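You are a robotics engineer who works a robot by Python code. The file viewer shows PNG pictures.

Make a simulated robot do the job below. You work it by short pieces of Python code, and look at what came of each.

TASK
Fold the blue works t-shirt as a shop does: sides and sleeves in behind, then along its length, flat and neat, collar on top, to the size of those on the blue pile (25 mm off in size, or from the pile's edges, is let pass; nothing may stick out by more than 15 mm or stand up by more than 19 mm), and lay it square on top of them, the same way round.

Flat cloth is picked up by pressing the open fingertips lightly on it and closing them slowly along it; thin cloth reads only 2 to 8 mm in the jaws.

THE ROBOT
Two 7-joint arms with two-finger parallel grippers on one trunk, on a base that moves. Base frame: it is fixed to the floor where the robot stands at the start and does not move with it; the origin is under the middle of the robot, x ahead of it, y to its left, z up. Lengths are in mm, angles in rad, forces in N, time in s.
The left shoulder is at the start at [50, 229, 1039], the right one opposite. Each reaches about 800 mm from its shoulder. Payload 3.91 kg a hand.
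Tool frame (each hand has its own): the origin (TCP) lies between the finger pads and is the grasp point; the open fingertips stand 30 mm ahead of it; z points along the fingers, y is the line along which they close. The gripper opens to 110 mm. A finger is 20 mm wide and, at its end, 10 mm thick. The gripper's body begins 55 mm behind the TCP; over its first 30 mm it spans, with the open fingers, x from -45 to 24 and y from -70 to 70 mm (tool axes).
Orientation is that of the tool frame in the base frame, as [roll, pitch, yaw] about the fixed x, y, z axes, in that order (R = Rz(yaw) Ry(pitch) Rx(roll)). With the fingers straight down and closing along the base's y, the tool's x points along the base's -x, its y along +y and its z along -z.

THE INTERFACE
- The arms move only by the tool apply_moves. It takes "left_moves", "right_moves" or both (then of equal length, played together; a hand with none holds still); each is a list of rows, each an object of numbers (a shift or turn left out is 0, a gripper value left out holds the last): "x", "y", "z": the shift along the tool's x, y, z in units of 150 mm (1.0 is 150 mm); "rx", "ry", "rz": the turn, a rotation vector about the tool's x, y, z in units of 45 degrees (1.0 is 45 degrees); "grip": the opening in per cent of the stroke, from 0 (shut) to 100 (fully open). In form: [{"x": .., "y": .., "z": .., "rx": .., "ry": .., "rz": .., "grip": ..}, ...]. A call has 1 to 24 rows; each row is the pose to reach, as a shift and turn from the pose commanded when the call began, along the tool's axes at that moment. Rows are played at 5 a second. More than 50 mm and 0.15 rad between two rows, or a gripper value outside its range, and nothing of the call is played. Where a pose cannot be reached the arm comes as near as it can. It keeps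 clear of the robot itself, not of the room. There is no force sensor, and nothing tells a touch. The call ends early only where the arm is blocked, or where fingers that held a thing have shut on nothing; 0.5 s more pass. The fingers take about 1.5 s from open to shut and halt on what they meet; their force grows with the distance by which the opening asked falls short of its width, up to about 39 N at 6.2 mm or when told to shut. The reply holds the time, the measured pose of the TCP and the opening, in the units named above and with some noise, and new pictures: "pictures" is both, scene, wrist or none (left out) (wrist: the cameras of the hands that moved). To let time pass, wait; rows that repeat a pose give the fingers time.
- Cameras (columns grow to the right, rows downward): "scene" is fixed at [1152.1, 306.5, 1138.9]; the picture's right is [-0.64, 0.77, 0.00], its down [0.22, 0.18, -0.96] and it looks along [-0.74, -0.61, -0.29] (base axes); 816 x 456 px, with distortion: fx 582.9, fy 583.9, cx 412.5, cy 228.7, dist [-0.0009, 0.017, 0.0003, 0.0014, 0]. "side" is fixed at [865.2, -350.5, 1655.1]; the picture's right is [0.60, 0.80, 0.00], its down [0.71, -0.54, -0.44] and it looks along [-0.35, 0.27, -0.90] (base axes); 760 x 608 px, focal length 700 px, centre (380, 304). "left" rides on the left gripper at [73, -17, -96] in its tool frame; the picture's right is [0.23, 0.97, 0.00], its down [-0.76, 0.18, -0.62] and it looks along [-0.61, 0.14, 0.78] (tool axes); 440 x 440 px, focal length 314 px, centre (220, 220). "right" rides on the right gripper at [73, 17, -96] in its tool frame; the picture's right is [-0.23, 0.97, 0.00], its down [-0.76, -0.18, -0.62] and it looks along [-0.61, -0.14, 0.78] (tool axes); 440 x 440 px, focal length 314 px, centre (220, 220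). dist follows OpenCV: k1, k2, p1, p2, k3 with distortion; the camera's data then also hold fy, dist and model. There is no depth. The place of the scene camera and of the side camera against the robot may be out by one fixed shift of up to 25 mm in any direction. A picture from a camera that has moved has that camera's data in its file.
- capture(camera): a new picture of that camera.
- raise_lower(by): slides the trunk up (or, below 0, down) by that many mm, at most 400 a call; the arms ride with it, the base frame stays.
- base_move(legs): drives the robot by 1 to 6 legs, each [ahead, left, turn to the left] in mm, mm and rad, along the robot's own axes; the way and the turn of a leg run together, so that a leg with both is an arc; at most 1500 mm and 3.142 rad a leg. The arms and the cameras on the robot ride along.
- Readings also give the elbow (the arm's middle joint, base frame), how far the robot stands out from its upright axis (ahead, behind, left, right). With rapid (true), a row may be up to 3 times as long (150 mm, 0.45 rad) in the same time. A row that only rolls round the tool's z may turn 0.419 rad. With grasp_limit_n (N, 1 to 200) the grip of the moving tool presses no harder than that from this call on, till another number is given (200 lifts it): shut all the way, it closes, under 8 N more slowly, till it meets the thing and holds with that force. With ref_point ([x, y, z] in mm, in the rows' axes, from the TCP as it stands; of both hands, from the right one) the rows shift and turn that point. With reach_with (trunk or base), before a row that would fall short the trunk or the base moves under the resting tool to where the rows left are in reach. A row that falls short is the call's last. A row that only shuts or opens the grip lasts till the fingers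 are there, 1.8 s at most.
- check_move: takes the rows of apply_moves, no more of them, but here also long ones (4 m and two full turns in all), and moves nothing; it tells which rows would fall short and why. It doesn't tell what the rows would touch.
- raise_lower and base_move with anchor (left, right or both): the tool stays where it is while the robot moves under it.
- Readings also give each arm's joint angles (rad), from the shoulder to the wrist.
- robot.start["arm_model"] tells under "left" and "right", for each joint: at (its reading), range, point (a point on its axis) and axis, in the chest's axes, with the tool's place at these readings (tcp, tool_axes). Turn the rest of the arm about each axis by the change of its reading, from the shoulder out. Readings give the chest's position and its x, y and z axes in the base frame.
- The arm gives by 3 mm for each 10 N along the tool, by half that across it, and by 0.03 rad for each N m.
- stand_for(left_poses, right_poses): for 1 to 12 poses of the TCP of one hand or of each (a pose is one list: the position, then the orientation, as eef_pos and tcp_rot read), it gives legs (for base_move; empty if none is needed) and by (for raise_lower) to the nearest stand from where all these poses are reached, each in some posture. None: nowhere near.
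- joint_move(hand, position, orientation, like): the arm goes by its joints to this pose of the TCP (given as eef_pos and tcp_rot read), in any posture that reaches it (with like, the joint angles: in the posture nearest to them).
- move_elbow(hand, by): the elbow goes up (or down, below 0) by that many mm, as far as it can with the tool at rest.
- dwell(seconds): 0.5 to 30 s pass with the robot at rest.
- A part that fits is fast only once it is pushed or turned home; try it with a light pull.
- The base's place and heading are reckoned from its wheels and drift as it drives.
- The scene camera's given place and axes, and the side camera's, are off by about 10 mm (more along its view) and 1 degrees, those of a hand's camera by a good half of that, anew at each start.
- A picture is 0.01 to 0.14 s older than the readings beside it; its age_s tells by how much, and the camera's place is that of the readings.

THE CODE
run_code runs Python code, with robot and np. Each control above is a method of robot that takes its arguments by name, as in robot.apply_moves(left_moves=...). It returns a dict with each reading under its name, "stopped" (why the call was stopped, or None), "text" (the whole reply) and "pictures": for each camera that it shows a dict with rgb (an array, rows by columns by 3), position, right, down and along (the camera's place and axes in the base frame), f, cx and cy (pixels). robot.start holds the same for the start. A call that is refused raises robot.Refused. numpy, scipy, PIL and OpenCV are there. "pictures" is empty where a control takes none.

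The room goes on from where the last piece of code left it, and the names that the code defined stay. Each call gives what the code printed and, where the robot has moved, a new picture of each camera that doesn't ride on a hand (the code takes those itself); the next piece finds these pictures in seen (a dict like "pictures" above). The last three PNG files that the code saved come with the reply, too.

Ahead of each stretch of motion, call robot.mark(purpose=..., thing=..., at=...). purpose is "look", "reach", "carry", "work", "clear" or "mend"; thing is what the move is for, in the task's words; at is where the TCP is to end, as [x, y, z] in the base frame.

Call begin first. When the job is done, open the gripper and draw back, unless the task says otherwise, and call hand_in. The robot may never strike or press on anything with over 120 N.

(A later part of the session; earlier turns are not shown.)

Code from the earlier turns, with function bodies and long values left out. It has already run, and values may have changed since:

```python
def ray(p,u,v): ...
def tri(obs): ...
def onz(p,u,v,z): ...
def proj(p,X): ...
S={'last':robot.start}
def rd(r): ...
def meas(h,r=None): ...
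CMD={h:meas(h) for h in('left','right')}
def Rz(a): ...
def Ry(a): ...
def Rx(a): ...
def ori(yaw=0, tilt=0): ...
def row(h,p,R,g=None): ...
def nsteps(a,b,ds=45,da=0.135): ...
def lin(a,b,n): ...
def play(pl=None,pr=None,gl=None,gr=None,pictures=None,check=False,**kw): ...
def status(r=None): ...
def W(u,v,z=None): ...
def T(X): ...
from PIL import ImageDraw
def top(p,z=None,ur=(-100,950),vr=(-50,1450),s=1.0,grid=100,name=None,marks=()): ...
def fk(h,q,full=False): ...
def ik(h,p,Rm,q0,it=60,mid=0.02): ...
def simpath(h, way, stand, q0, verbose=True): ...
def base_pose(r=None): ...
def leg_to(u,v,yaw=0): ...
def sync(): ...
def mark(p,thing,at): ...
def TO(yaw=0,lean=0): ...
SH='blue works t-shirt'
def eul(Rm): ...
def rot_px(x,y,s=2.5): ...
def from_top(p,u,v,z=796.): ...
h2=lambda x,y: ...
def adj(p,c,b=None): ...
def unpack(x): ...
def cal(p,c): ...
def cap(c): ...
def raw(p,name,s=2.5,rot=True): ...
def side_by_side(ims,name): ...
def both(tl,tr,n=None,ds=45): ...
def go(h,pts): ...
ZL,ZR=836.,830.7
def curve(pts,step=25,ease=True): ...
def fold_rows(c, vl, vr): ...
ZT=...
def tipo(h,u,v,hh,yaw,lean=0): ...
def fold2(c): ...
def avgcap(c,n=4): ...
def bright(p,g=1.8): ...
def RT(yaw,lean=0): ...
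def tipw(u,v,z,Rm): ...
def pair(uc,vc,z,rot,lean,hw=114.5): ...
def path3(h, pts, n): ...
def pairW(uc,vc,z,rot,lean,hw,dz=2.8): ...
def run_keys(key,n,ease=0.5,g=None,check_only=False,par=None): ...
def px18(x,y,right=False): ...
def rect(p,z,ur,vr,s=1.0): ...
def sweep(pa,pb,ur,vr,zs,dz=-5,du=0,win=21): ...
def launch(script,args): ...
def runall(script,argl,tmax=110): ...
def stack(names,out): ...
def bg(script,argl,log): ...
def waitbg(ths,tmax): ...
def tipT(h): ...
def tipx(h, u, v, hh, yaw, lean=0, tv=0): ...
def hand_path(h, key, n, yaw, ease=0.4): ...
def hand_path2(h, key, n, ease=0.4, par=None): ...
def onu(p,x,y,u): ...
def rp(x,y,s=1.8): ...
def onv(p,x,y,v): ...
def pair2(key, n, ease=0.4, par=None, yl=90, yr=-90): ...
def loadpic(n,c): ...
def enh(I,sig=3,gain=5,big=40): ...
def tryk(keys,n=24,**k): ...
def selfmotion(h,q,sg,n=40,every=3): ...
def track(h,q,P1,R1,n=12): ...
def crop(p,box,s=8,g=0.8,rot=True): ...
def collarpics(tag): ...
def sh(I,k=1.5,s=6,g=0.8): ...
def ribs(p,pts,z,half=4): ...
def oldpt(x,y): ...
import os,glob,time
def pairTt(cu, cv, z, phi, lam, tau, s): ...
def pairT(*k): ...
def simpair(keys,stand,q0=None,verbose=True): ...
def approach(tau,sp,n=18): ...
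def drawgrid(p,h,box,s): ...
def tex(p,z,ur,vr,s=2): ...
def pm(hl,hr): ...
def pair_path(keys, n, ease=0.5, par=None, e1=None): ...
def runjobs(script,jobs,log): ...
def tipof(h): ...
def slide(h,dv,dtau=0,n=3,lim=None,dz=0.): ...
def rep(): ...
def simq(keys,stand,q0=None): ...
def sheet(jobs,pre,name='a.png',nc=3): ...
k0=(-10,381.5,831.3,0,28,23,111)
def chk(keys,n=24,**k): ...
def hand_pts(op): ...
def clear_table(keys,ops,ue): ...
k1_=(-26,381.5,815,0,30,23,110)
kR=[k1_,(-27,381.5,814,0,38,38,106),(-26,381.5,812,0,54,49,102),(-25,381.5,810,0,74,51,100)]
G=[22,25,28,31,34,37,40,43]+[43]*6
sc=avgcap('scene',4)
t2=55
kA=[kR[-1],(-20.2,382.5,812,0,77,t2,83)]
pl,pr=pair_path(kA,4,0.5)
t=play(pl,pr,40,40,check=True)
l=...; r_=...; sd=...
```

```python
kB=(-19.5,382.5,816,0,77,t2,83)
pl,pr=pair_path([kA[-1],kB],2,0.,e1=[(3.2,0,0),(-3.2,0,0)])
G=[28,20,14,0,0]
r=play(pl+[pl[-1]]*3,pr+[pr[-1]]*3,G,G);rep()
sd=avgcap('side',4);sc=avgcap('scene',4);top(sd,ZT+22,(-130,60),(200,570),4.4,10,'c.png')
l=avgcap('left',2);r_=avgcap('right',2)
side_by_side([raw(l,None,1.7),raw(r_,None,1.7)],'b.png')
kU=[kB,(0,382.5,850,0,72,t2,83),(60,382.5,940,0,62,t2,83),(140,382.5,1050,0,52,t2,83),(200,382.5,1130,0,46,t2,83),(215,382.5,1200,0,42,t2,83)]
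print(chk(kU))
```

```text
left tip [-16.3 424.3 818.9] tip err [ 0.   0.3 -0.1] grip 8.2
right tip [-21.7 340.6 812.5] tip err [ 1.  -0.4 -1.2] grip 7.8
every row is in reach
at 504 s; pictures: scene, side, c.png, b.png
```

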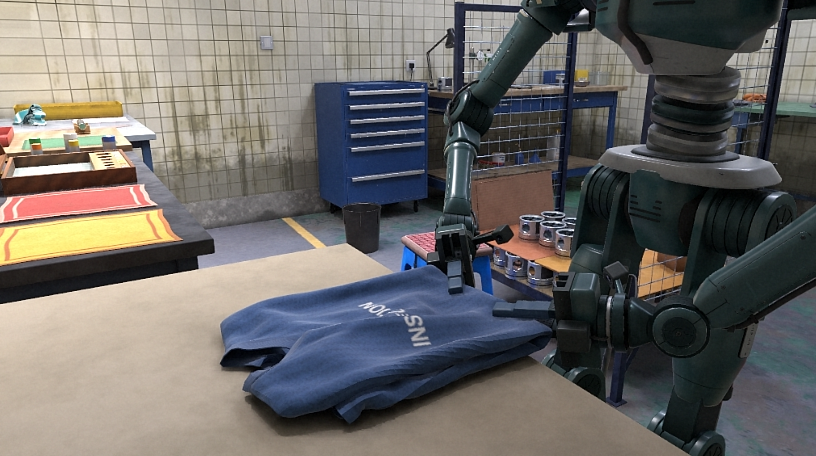

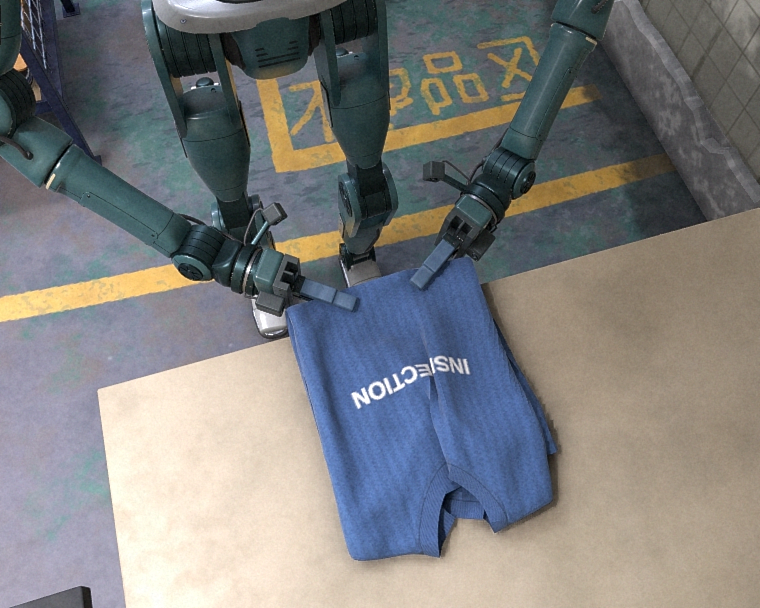

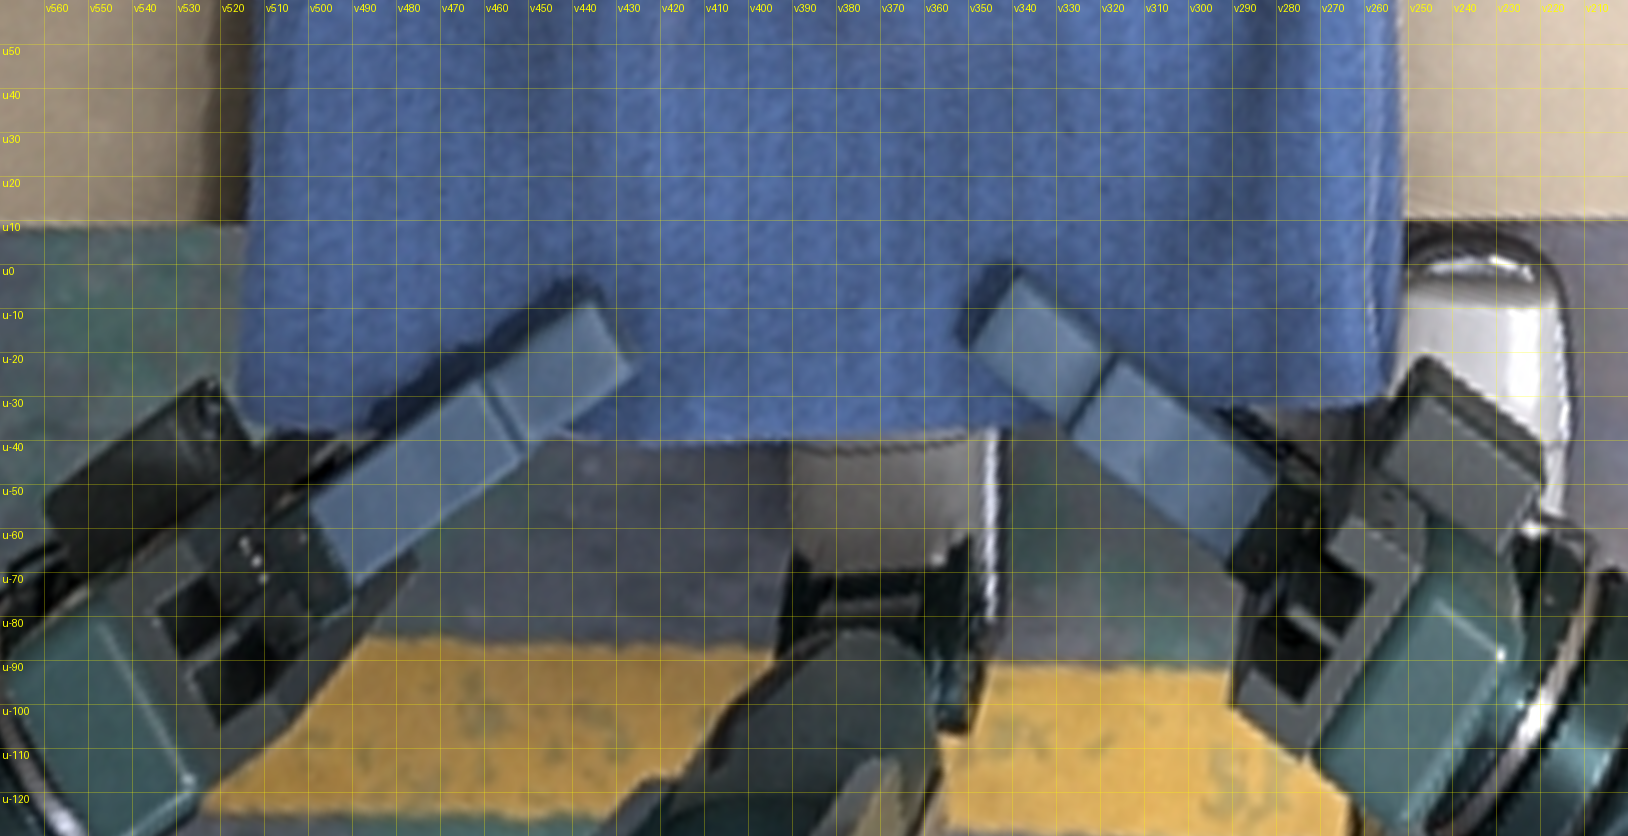

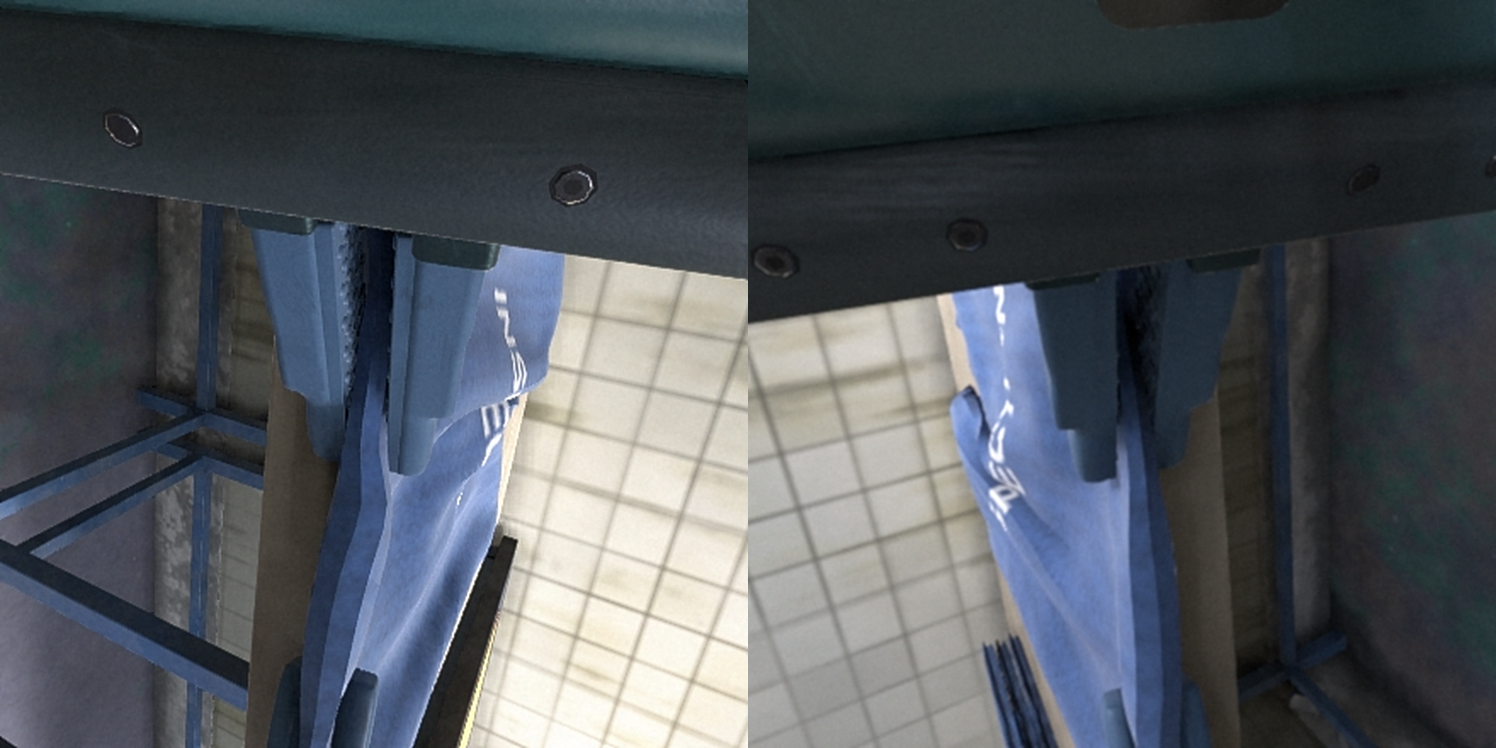

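```python
mark('carry',SH,W(260,1014,900))
kU=[kB,(-5,382.5,850,0,72,t2,84),(50,382.5,940,0,60,t2,86),(125,382.5,1050,0,47,t2,87),(175,382.5,1135,0,38,t2,87),(185,382.5,1215,0,32,t2,87)]
pl,pr=pair_path(kU,22,0.7,e1=[(2.5,0,0),(-2.5,0,0)])
t=play(pl,pr,0,0,check=True);print(t[:400])
if 'fall short' not in t:
    r=play(pl,pr,0,0);status();rep()
    time.sleep(1.5)
    l=avgcap('left',2);r_=avgcap('right',2);sd=avgcap('side',3);sc=avgcap('scene',3)
    S['hang2']=(sd,sc,l,r_)
    side_by_side([raw(l,None,1.5),raw(r_,None,1.5)],'b.png')
    side_by_side([crop(sc,(200,0,530,340),2.6,0.6,False),crop(sd,(280,180,700,540),2.45,0.6,False)],'a.png')
```

```text
every row is in reach
left [ 724.   -98.5 1232.1] err [ 0.3  0.1 -0.5] ang 0.003 grip 8.2 q [2.089, 0.375, -2.576, 1.04, -2.681, -0.878, 0.908] elb [477.8, 224.1, 1405.0]
right [ 673.6 -224.5 1226.7] err [ 1.1  0.3 -0.6] ang 0.003 grip 7.4 q [2.086, 0.185, -2.583, 1.045, -2.552, -0.759, 0.918] elb [280.0, -350.9, 1411.0]
t 508.8 base [71.6, 19.9, -0.353] chest [70.2, 20.0, 1274.6]
left tip [ 187.8  426.2 1217.5] tip err [ 0.3  0.2 -0.5] grip 8.2
right tip [ 183.4  339.7 1212. ] tip err [ 0.9  0.7 -0.7] grip 7.4
at 510 s; pictures: scene, side, b.png, a.png
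```

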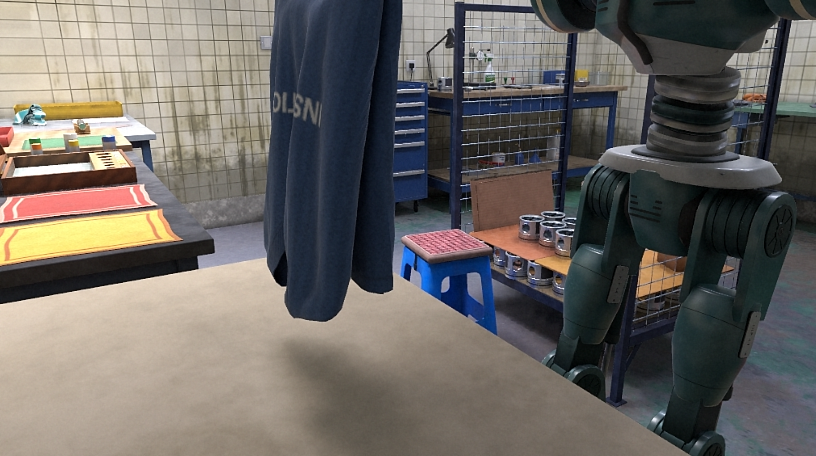

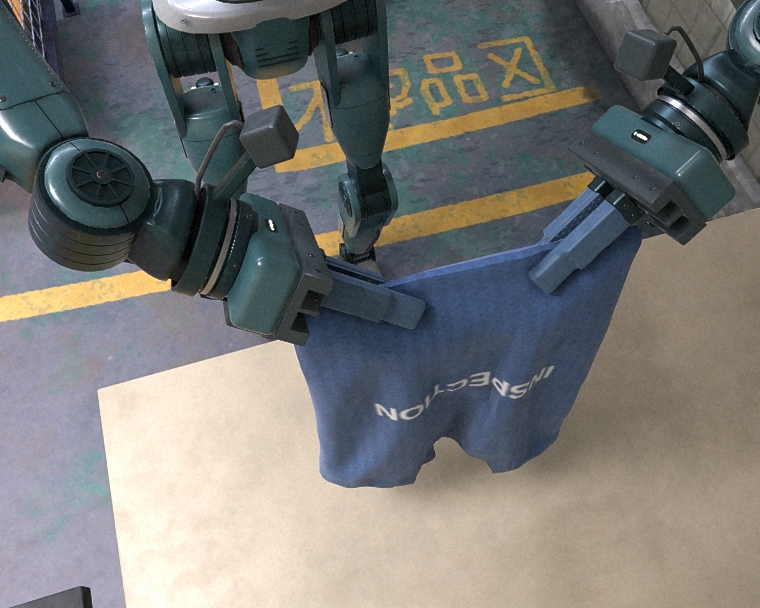

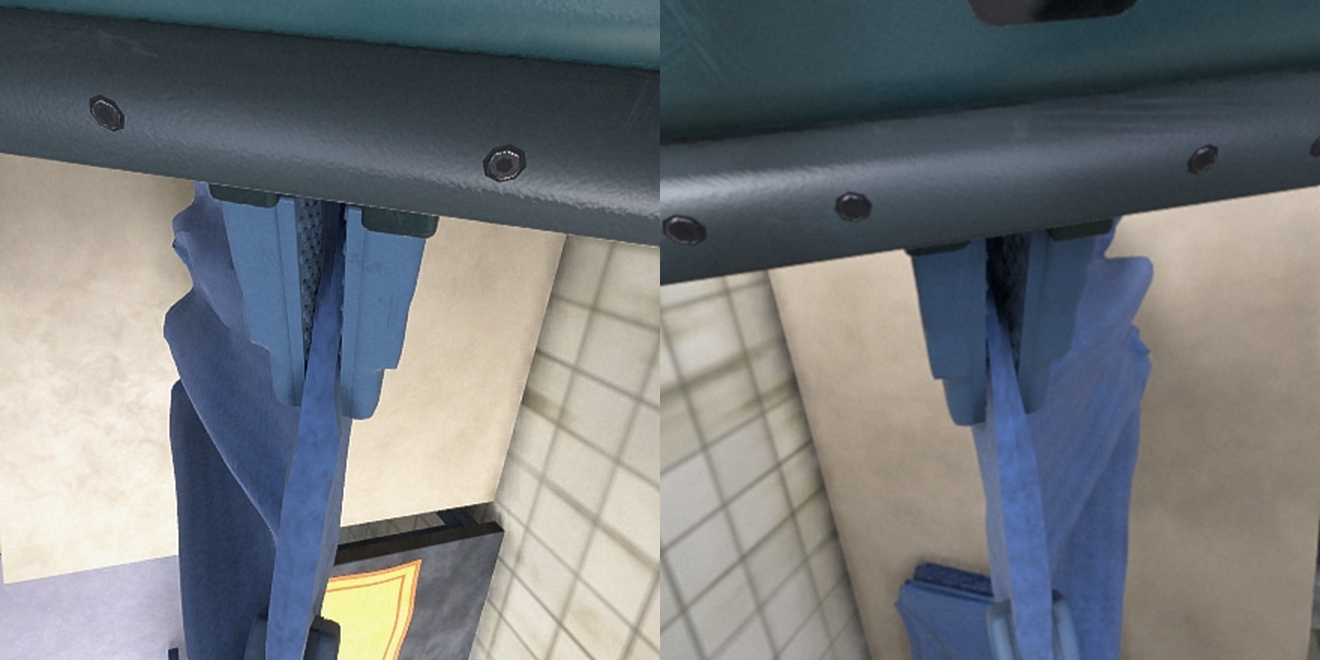

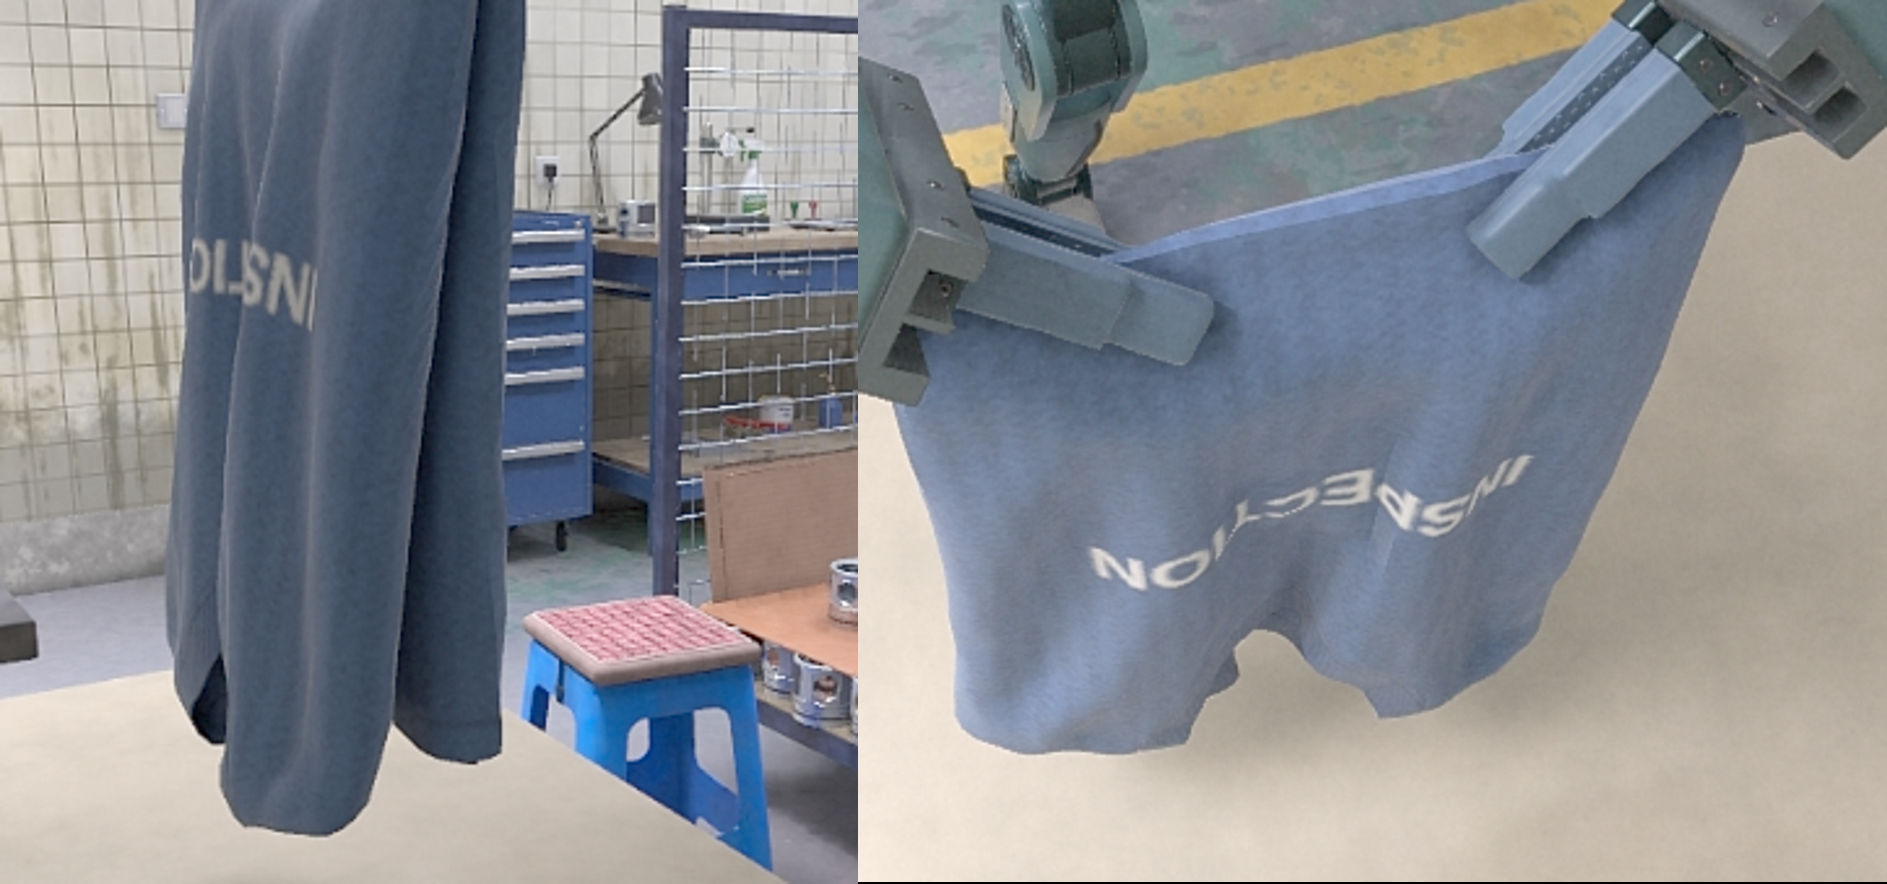

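```python
sd,sc,l,r_=S['hang2']
for nm,px,z in[('tipB',(413,484),880),('tipA',(493,473),880),('cornerB',(321,476),900),('cornerA',(558,437),900),('N',(375,408),1095),('I',(554,368),1095)]:
    print(nm,T(onz(sd,*px,z)))
idx=sorted(int(f.split('_')[0]) for f in os.listdir('pics') if f.endswith('side.png'));print(idx[-30:])
idc=sorted(int(f.split('_')[0]) for f in os.listdir('pics') if f.endswith('scene.png'));print(idc[-30:])
```

```text
tipB [247.5 340.  880. ]
tipA [261.4 428.  880. ]
cornerB [215.1 246.2 900. ]
cornerA [248.5 506.  900. ]
N [ 221.4  305.4 1095. ]
I [ 231.2  461.4 1095. ]
[1318, 1327, 1328, 1329, 1333, 1339, 1340, 1341, 1342, 1347, 1352, 1366, 1367, 1368, 1369, 1374, 1377, 1378, 1379, 1380, 1385, 1387, 1388, 1389, 1390, 1400, 1407, 1408, 1409, 1413]
[1303, 1308, 1315, 1318, 1330, 1331, 1332, 1333, 1334, 1343, 1344, 1345, 1346, 1347, 1352, 1370, 1371, 1372, 1373, 1374, 1385, 1391, 1392, 1393, 1394, 1400, 1410, 1411, 1412, 1413]
at 510 s; pictures: none, as the robot has not moved
```

```python
def avgload(ns,c):
    ps=[loadpic(n,c) for n in ns];p=ps[0];p['rgb']=np.mean([q['rgb'] for q in ps],0).round().astype('u1');return p
sdT=avgload([1387,1388,1389,1390],'side');scT=avgload([1391,1392,1393,1394],'scene')
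def gridcrop(p,box,s,g=0.65,st=10):
    I=crop(p,box,s,g,False);d=ImageDraw.Draw(I,'RGBA')
    for x in range(-(-box[0]//st)*st,box[2],st):
        X=(x-box[0]+.5)*s;d.line([(X,0),(X,8 if x%(2*st) else I.height)],fill=(255,255,0,60 if x%(2*st)==0 else 255))
        if x%(2*st)==0:d.text((X+2,8),str(x),fill=(255,255,0,255))
    for y in range(-(-box[1]//st)*st,box[3],st):
        Y=(y-box[1]+.5)*s;d.line([(0,Y),(8 if y%(2*st) else I.width,Y)],fill=(255,255,0,60 if y%(2*st)==0 else 255))
        if y%(2*st)==0:d.text((10,Y+1),str(y),fill=(255,255,0,255))
    return I
gridcrop(sdT,(320,330,580,575),4.2).save('a.png');gridcrop(scT,(205,265,525,435),5.6).save('b.png')
```

```text
at 510 s; pictures: a.png, b.png
```

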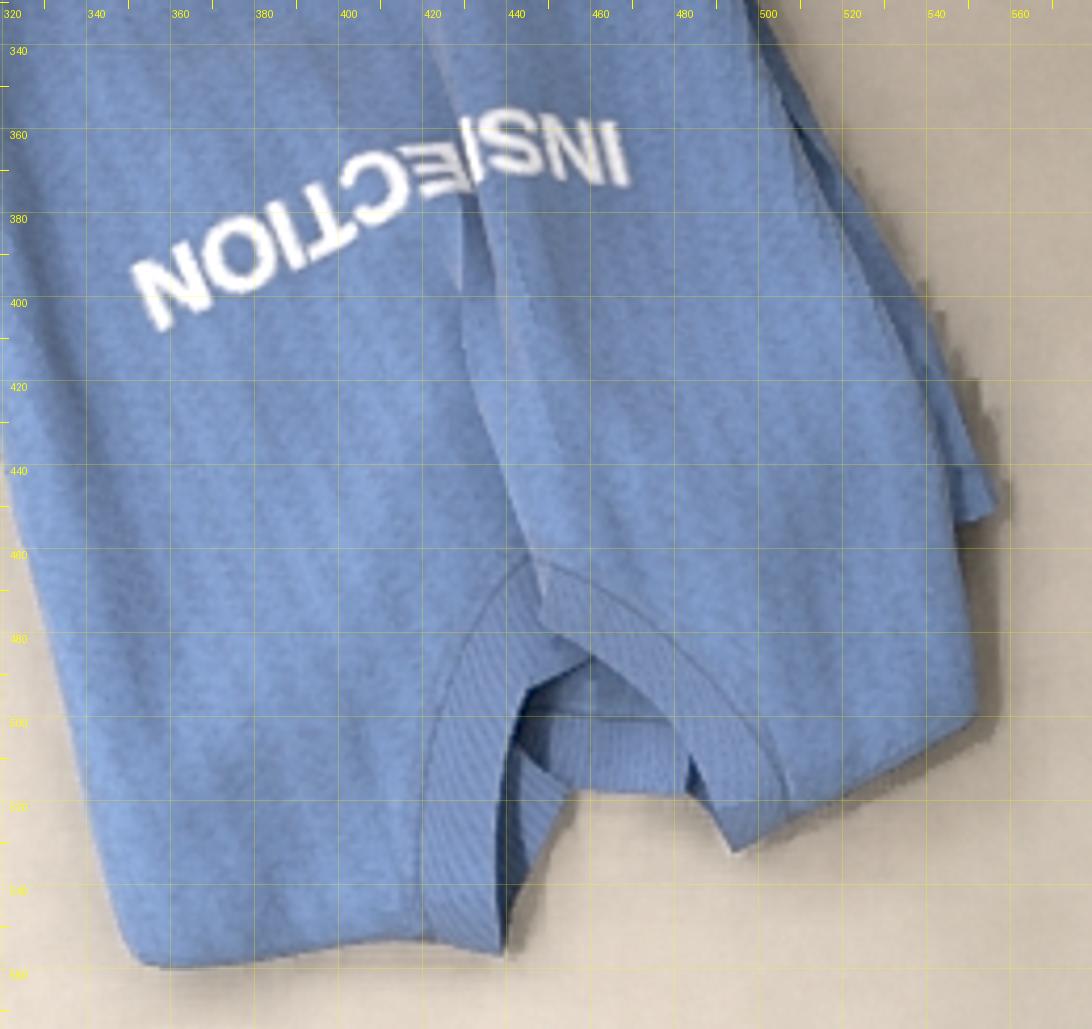

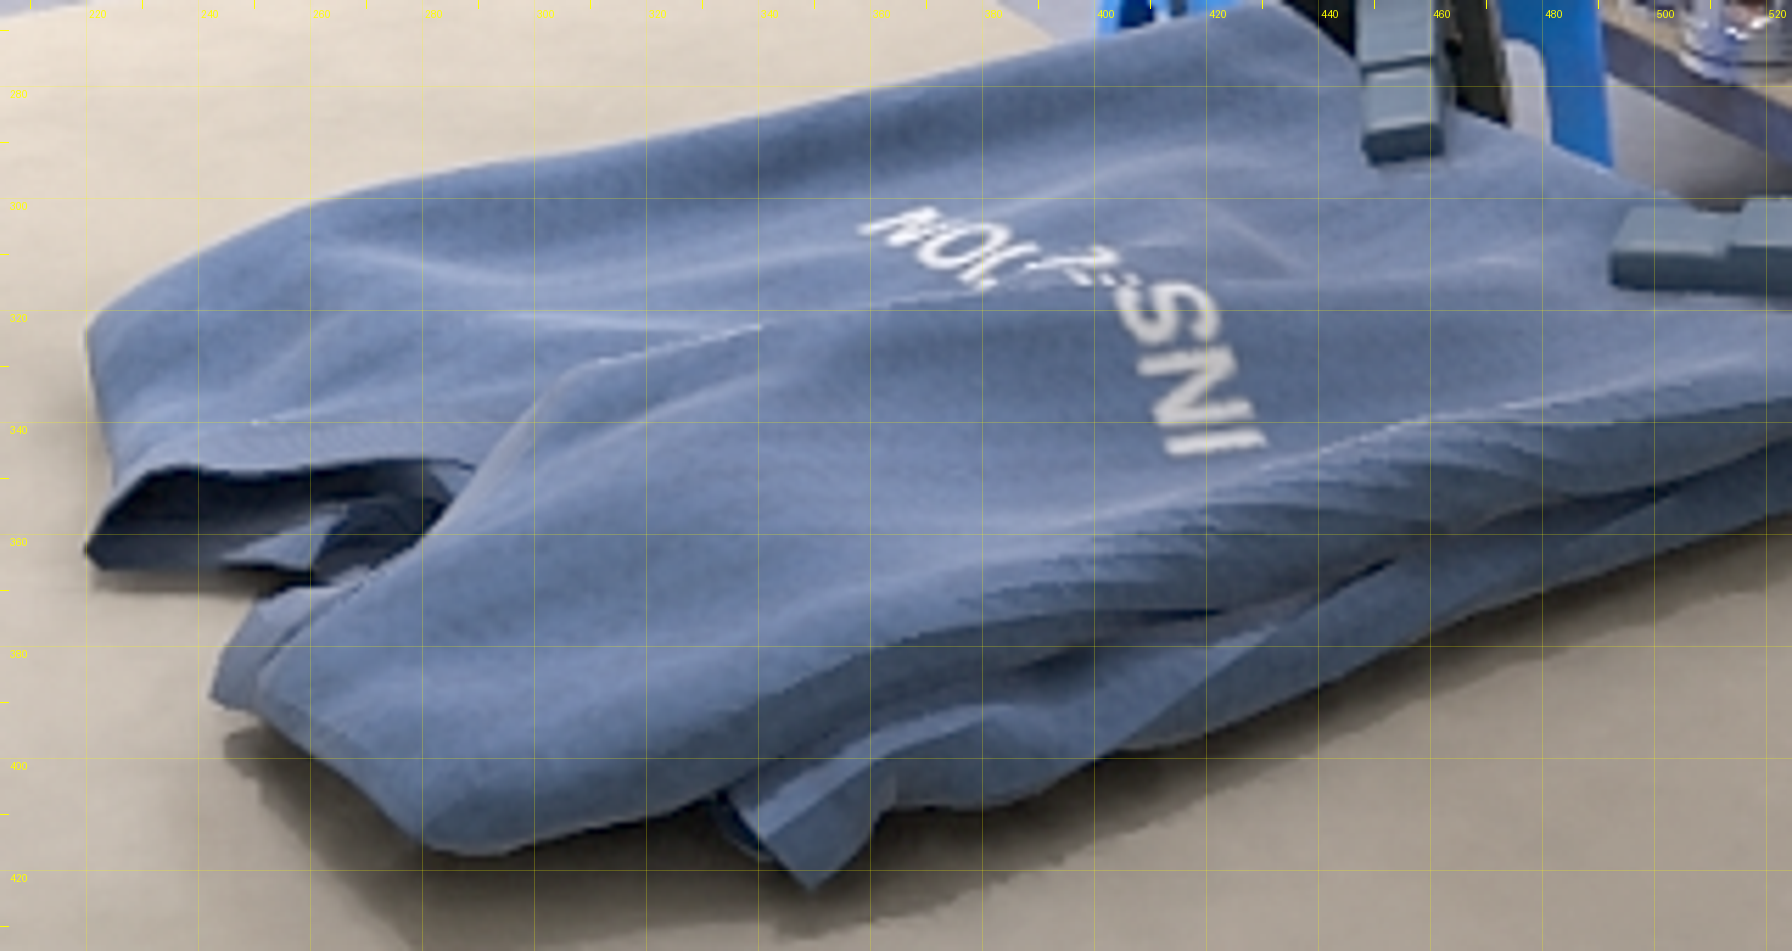

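```python
pts={'table corner':((98,389),(345,243.5)),'I top':((468,373),(413,345)),'S':((440,364),(413,320)),'C':((409,375),(397,311)),'O':((377,391),(378,309)),'N end':((357,407),(359,305)),'pleat at collar':((449,476),(306,331)),'tipB':((439,556),(220,363)),'tipA':((495,532),(242,389)),'cornerA':((552,499),(282,415)),'cornerB':((353,558),(220,323)),'hem corner':((556,452),(349,422)),'collarB arch':((438,535),(237,348))}
for k,(a,b) in pts.items():
    X,e=tri([(sdT,*a),(scT,*b)]);print(k,T(X),e)
```

```text
table corner [  8.8   2.8 797. ] [7.8, 7.8]
I top [132.8 460.5 822.2] [3.7, 3.7]
S [114.7 428.3 835.6] [2.9, 2.9]
C [114.8 387.6 830.9] [2.2, 2.2]
O [119.2 344.4 817.9] [2.6, 2.6]
N end [131.9 314.5 815.4] [3.5, 3.5]
pleat at collar [243.3 393.9 836.2] [3.6, 3.6]
tipB [327.1 355.8 803.3] [3.3, 3.3]
tipA [321.1 426.7 805.7] [2.8, 2.8]
cornerA [305.  503.3 813.2] [1.0, 1.0]
cornerB [302.6 260.2 808.1] [5.4, 5.4]
hem corner [251.5 533.7 804.2] [0.7, 0.7]
collarB arch [307.2 360.3 819.1] [3.8, 3.8]
at 510 s; pictures: none, as the robot has not moved
```

```python
sd,sc,l,r_=S['hang2']
for nm,px,vv in[('hem A corner',(392,291),505),('hem A low',(378,294),512),('shoulder A low',(325,321),500),('tip A',(291,317),430),('tip B',(279,286),342),('hem/edge top',(402,5),515)]:
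    print(nm,T(onv(sc,*px,vv)))
side_by_side([top(l,925,(60,330),(200,600),2.2,50),top(r_,925,(60,330),(200,600),2.2,50)],'a.png')
print(S['last']['text'][-420:])
```

```text
hem A corner [-540.   831.4  915.1]
hem A low [-524.5  844.5  918.4]
shoulder A low [-473.1  850.5  897.4]
tip A [-439.7  788.2  876.2]
tip B [-424.7  700.   877.5]
hem/edge top [-550.   838.4 1178.3]
8]
right_elbow: [280.0, -350.9, 1411.0]
left joints allow a turn about the tool's z of: [4.014, -2.094]
right joints allow a turn about the tool's z of: [2.094, -4.014]
trunk travel left (down, up): [-495.0, 8.0]
robot x, y, heading: [71.6, 19.9, -0.353]
stands out: [700.0, 300.0, 400.0, 340.0]
chest position: [70.2, 20.0, 1274.6]
chest axes: [[0.9382, -0.3462, -0.0002], [0.3462, 0.9382, 0.0], [0.0002, -0.0001, 1.0]]
at 510 s; pictures: a.png
```

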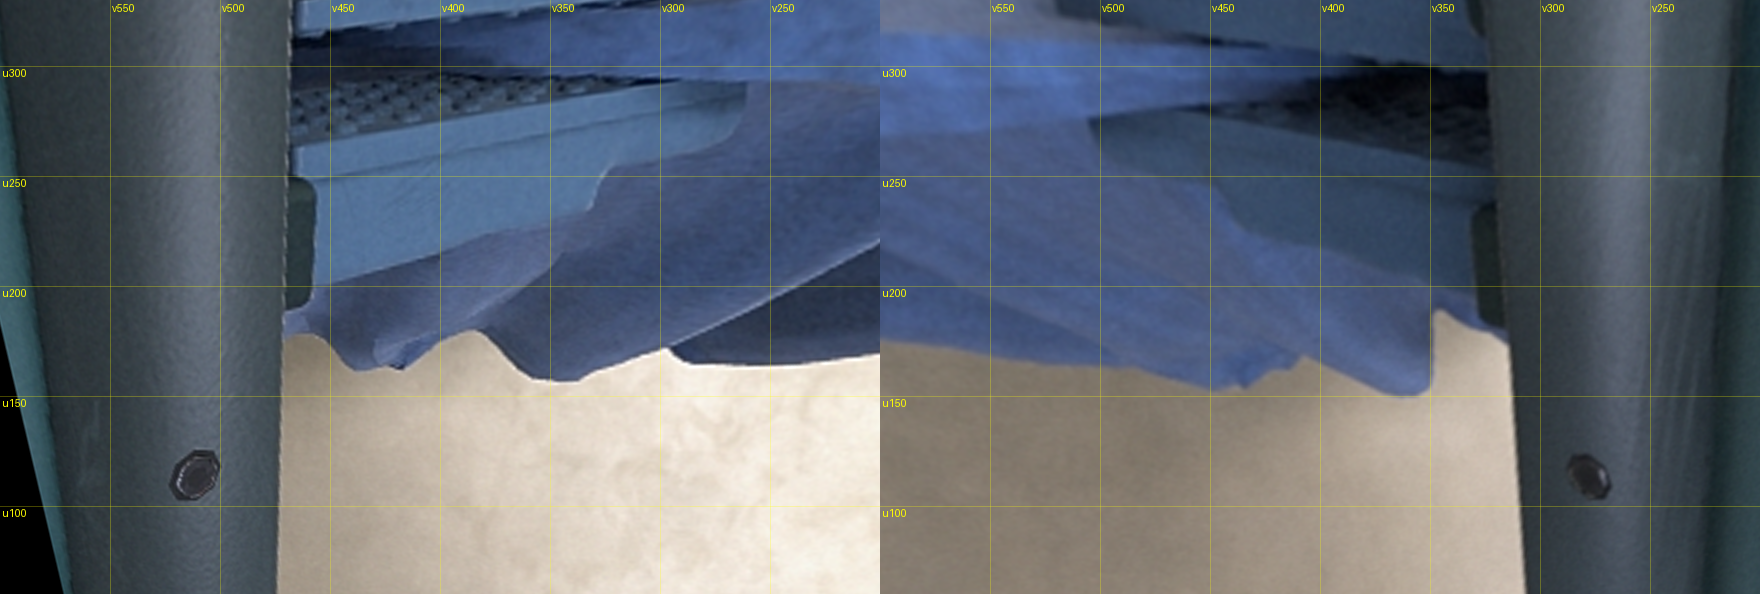

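```python
sd,sc,_,_=S['afterB']
side_by_side([gridcrop(sd,(150,20,460,330),3,0.5),gridcrop(sc,(460,130,730,440),3,0.5)],'a.png')
# draw candidate front planes on both pictures: points ahead of the base centre at table height
bu,bv=-242.7,337.5
def marksimg(p,box,s):
    I=crop(p,box,s,0.5,False);d=ImageDraw.Draw(I)
    for z,col in((803,(255,255,0)),(740,(0,255,255))):
        for du in(60,100,140,180):
            q=proj(p,np.array([W(bu+du,bv+dv,z) for dv in(-190,190)]));q=[((a-box[0])*s,(b-box[1])*s) for a,b in q]
            d.line(q,fill=col);d.text(q[0],'%d'%du,fill=col)
    return I
side_by_side([marksimg(sd,(150,20,460,330),3),marksimg(sc,(460,130,730,440),3)],'b.png')
```

```text
at 510 s; pictures: a.png, b.png
```

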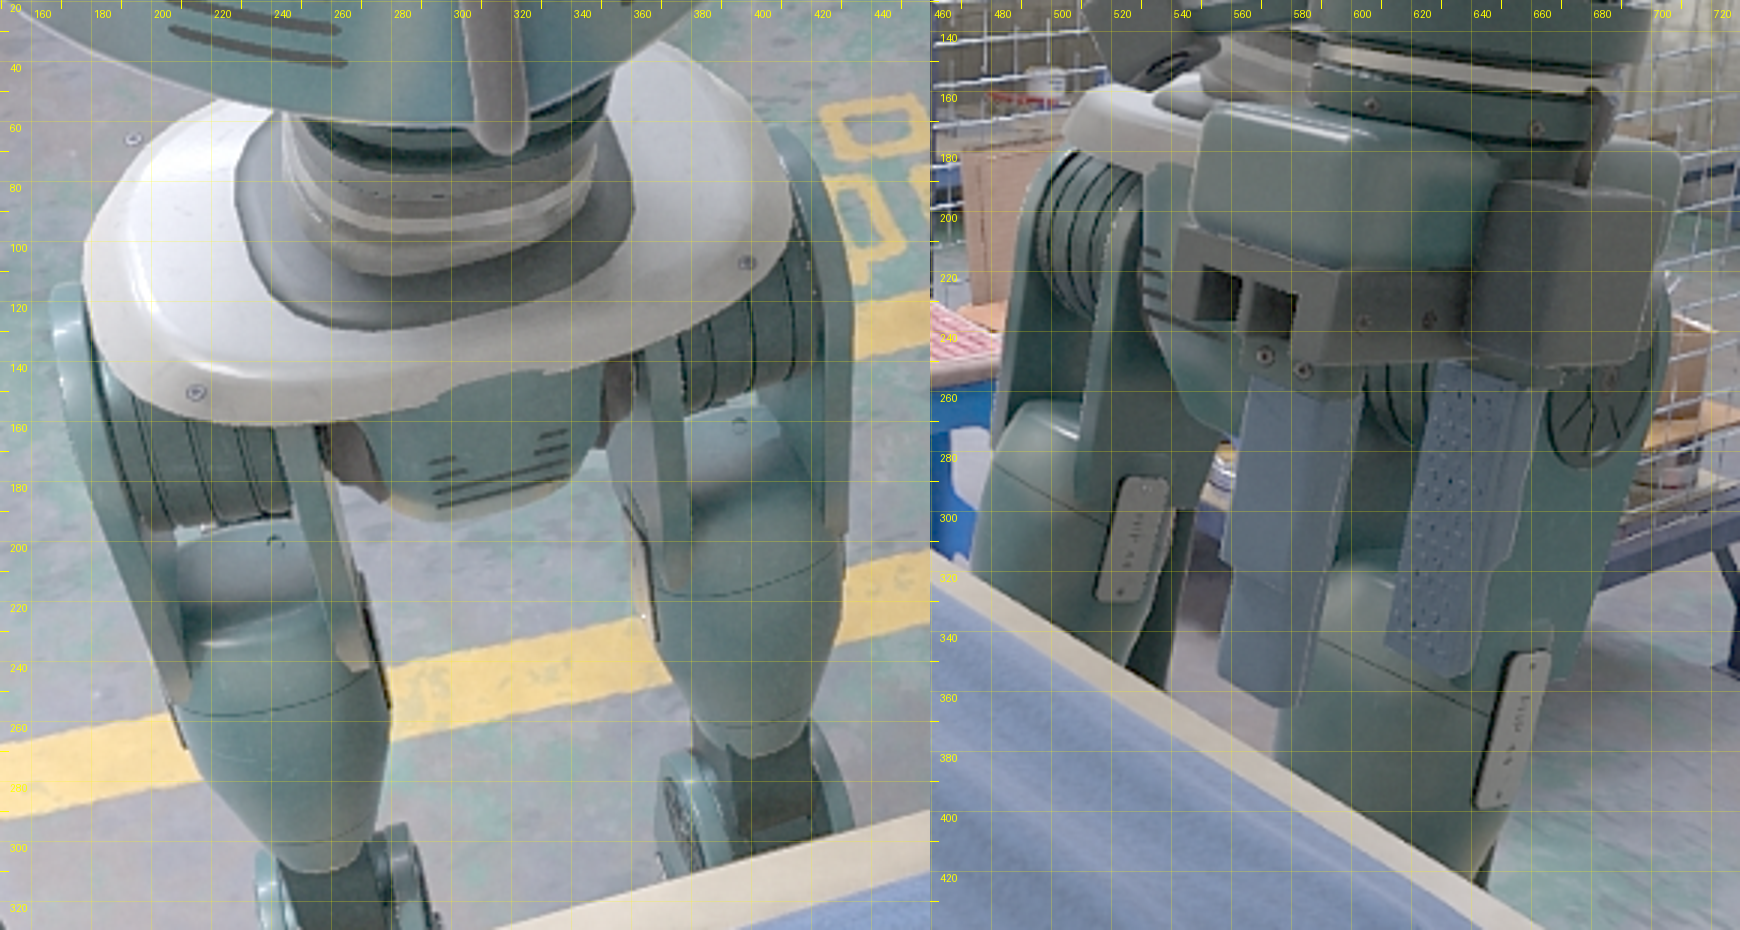

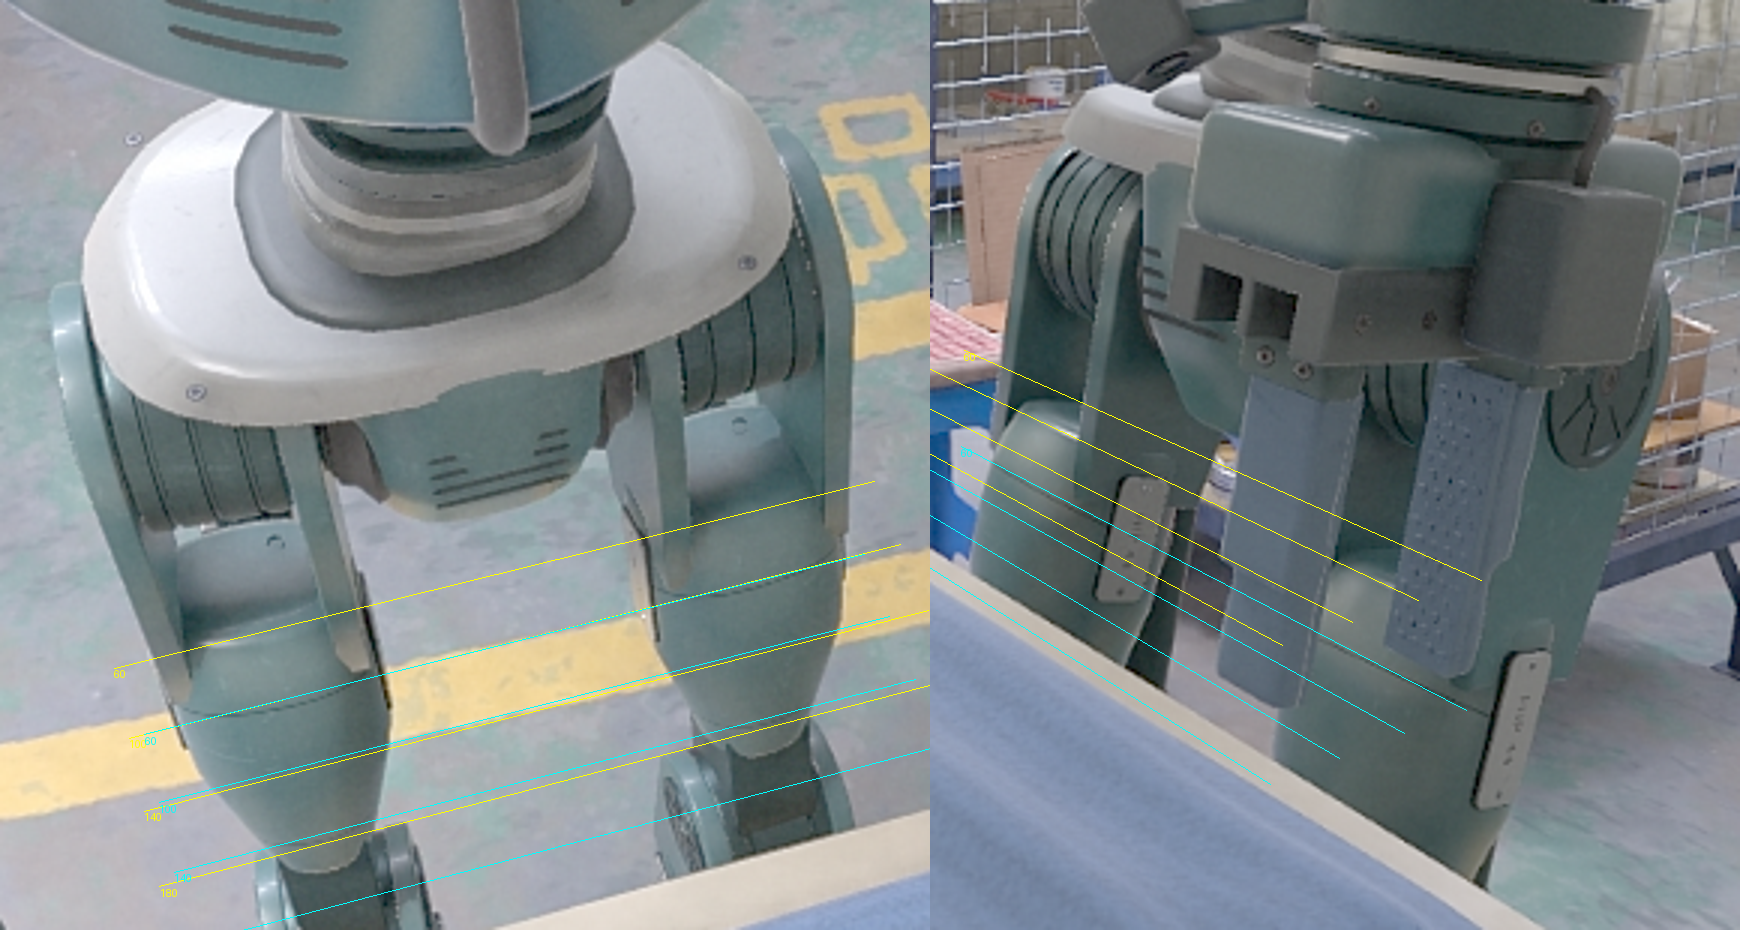

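```python
bu,bv=T(np.r_[base_pose()[:2],0])[:2];print(bu,bv)
def shift(keys,su,sv): return [(k[0]+bu-su,k[1]+bv-sv)+tuple(k[2:]) for k in keys]
def laykeys(vc=1014,uf=620,ue=265,le=58):
    kf=[(570,vc,1226,0,56,t2,87),(uf-4,vc,1195,0,78,t2,87),(uf,vc,1152,0,80,t2,87)]
    kd=[kf[-1],(575,vc,1140,0,76,t2,87),(500,vc,1085,0,70,t2,87),(400,vc,992,0,63,t2,87),(320,vc,915,0,le,t2,87),(ue+17,vc,885,0,le,t2,87),(ue,vc,876,0,le,t2,87)]
    return kf,kd
kNow=kU[-1]
for su,sv,uf in[(-150,965,620),(-150,965,610),(-140,965,625),(-150,985,620)]:
    kf,kd=laykeys(uf=uf)
    print(su,sv,uf,chk([kNow]+shift(kf+kd[1:]+[(220,1014,878,0,58,t2,87)],su,sv)))
```

```text
-474.9519288329781 338.89472598114236
-150 965 620 every row is in reach
-150 965 610 every row is in reach
-140 965 625 every row is in reach
-150 985 620 every row is in reach
at 510 s; pictures: scene, side
```

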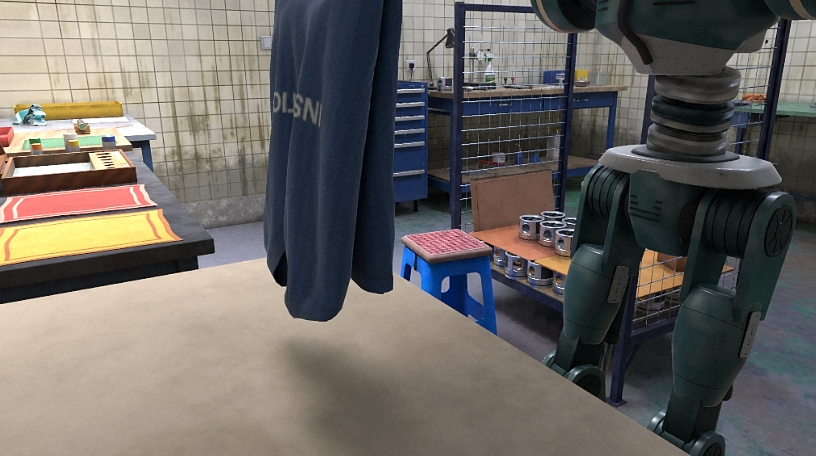

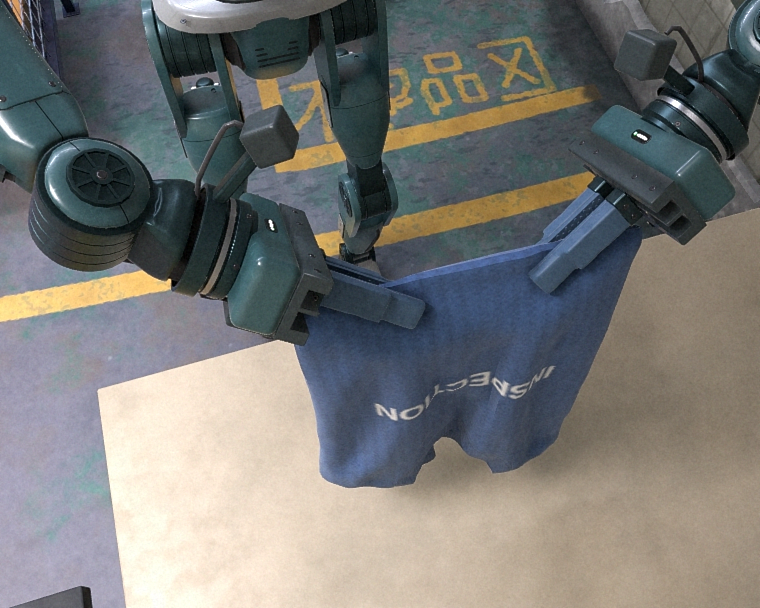

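```python
mark('mend',SH,W(185,382,1245))
seq=[(14,8),(14,22),(-14,6),(-14,24),(14,6),(14,24),(-10,8),(-8,20),(0,16),(0,16)]
base_k=kU[-1];e=[CMD[h][0]-pairT(*base_k)[i][0] for i,h in enumerate(('left','right'))]
P=[pairT(base_k[0]+du,base_k[1],base_k[2]+dz,*base_k[3:]) for du,dz in seq]
pl=[(p[0][0]+e[0],p[0][1]) for p in P];pr=[(p[1][0]+e[1],p[1][1]) for p in P]
t=play(pl,pr,0,0,check=True);print(t[:200])
if 'fall short' not in t:
    r=play(pl,pr,0,0);rep();kNow=(base_k[0],base_k[1],base_k[2]+16)+base_k[3:]
    time.sleep(2)
    l=avgcap('left',2);r_=avgcap('right',2);sd=avgcap('side',2);sc=avgcap('scene',2)
    S['hang3']=(sd,sc,l,r_)
    side_by_side([crop(sc,(200,0,530,340),2.6,0.6,False),crop(sd,(280,180,700,540),2.45,0.6,False)],'a.png')
```

```text
every row is in reach
left tip [ 187.9  426.6 1234.2] tip err [0.4 0.6 0.2] grip 8.2
right tip [ 183.3  340.2 1227.6] tip err [ 0.8  1.2 -1.1] grip 7.4
at 515 s; pictures: scene, side, a.png
```

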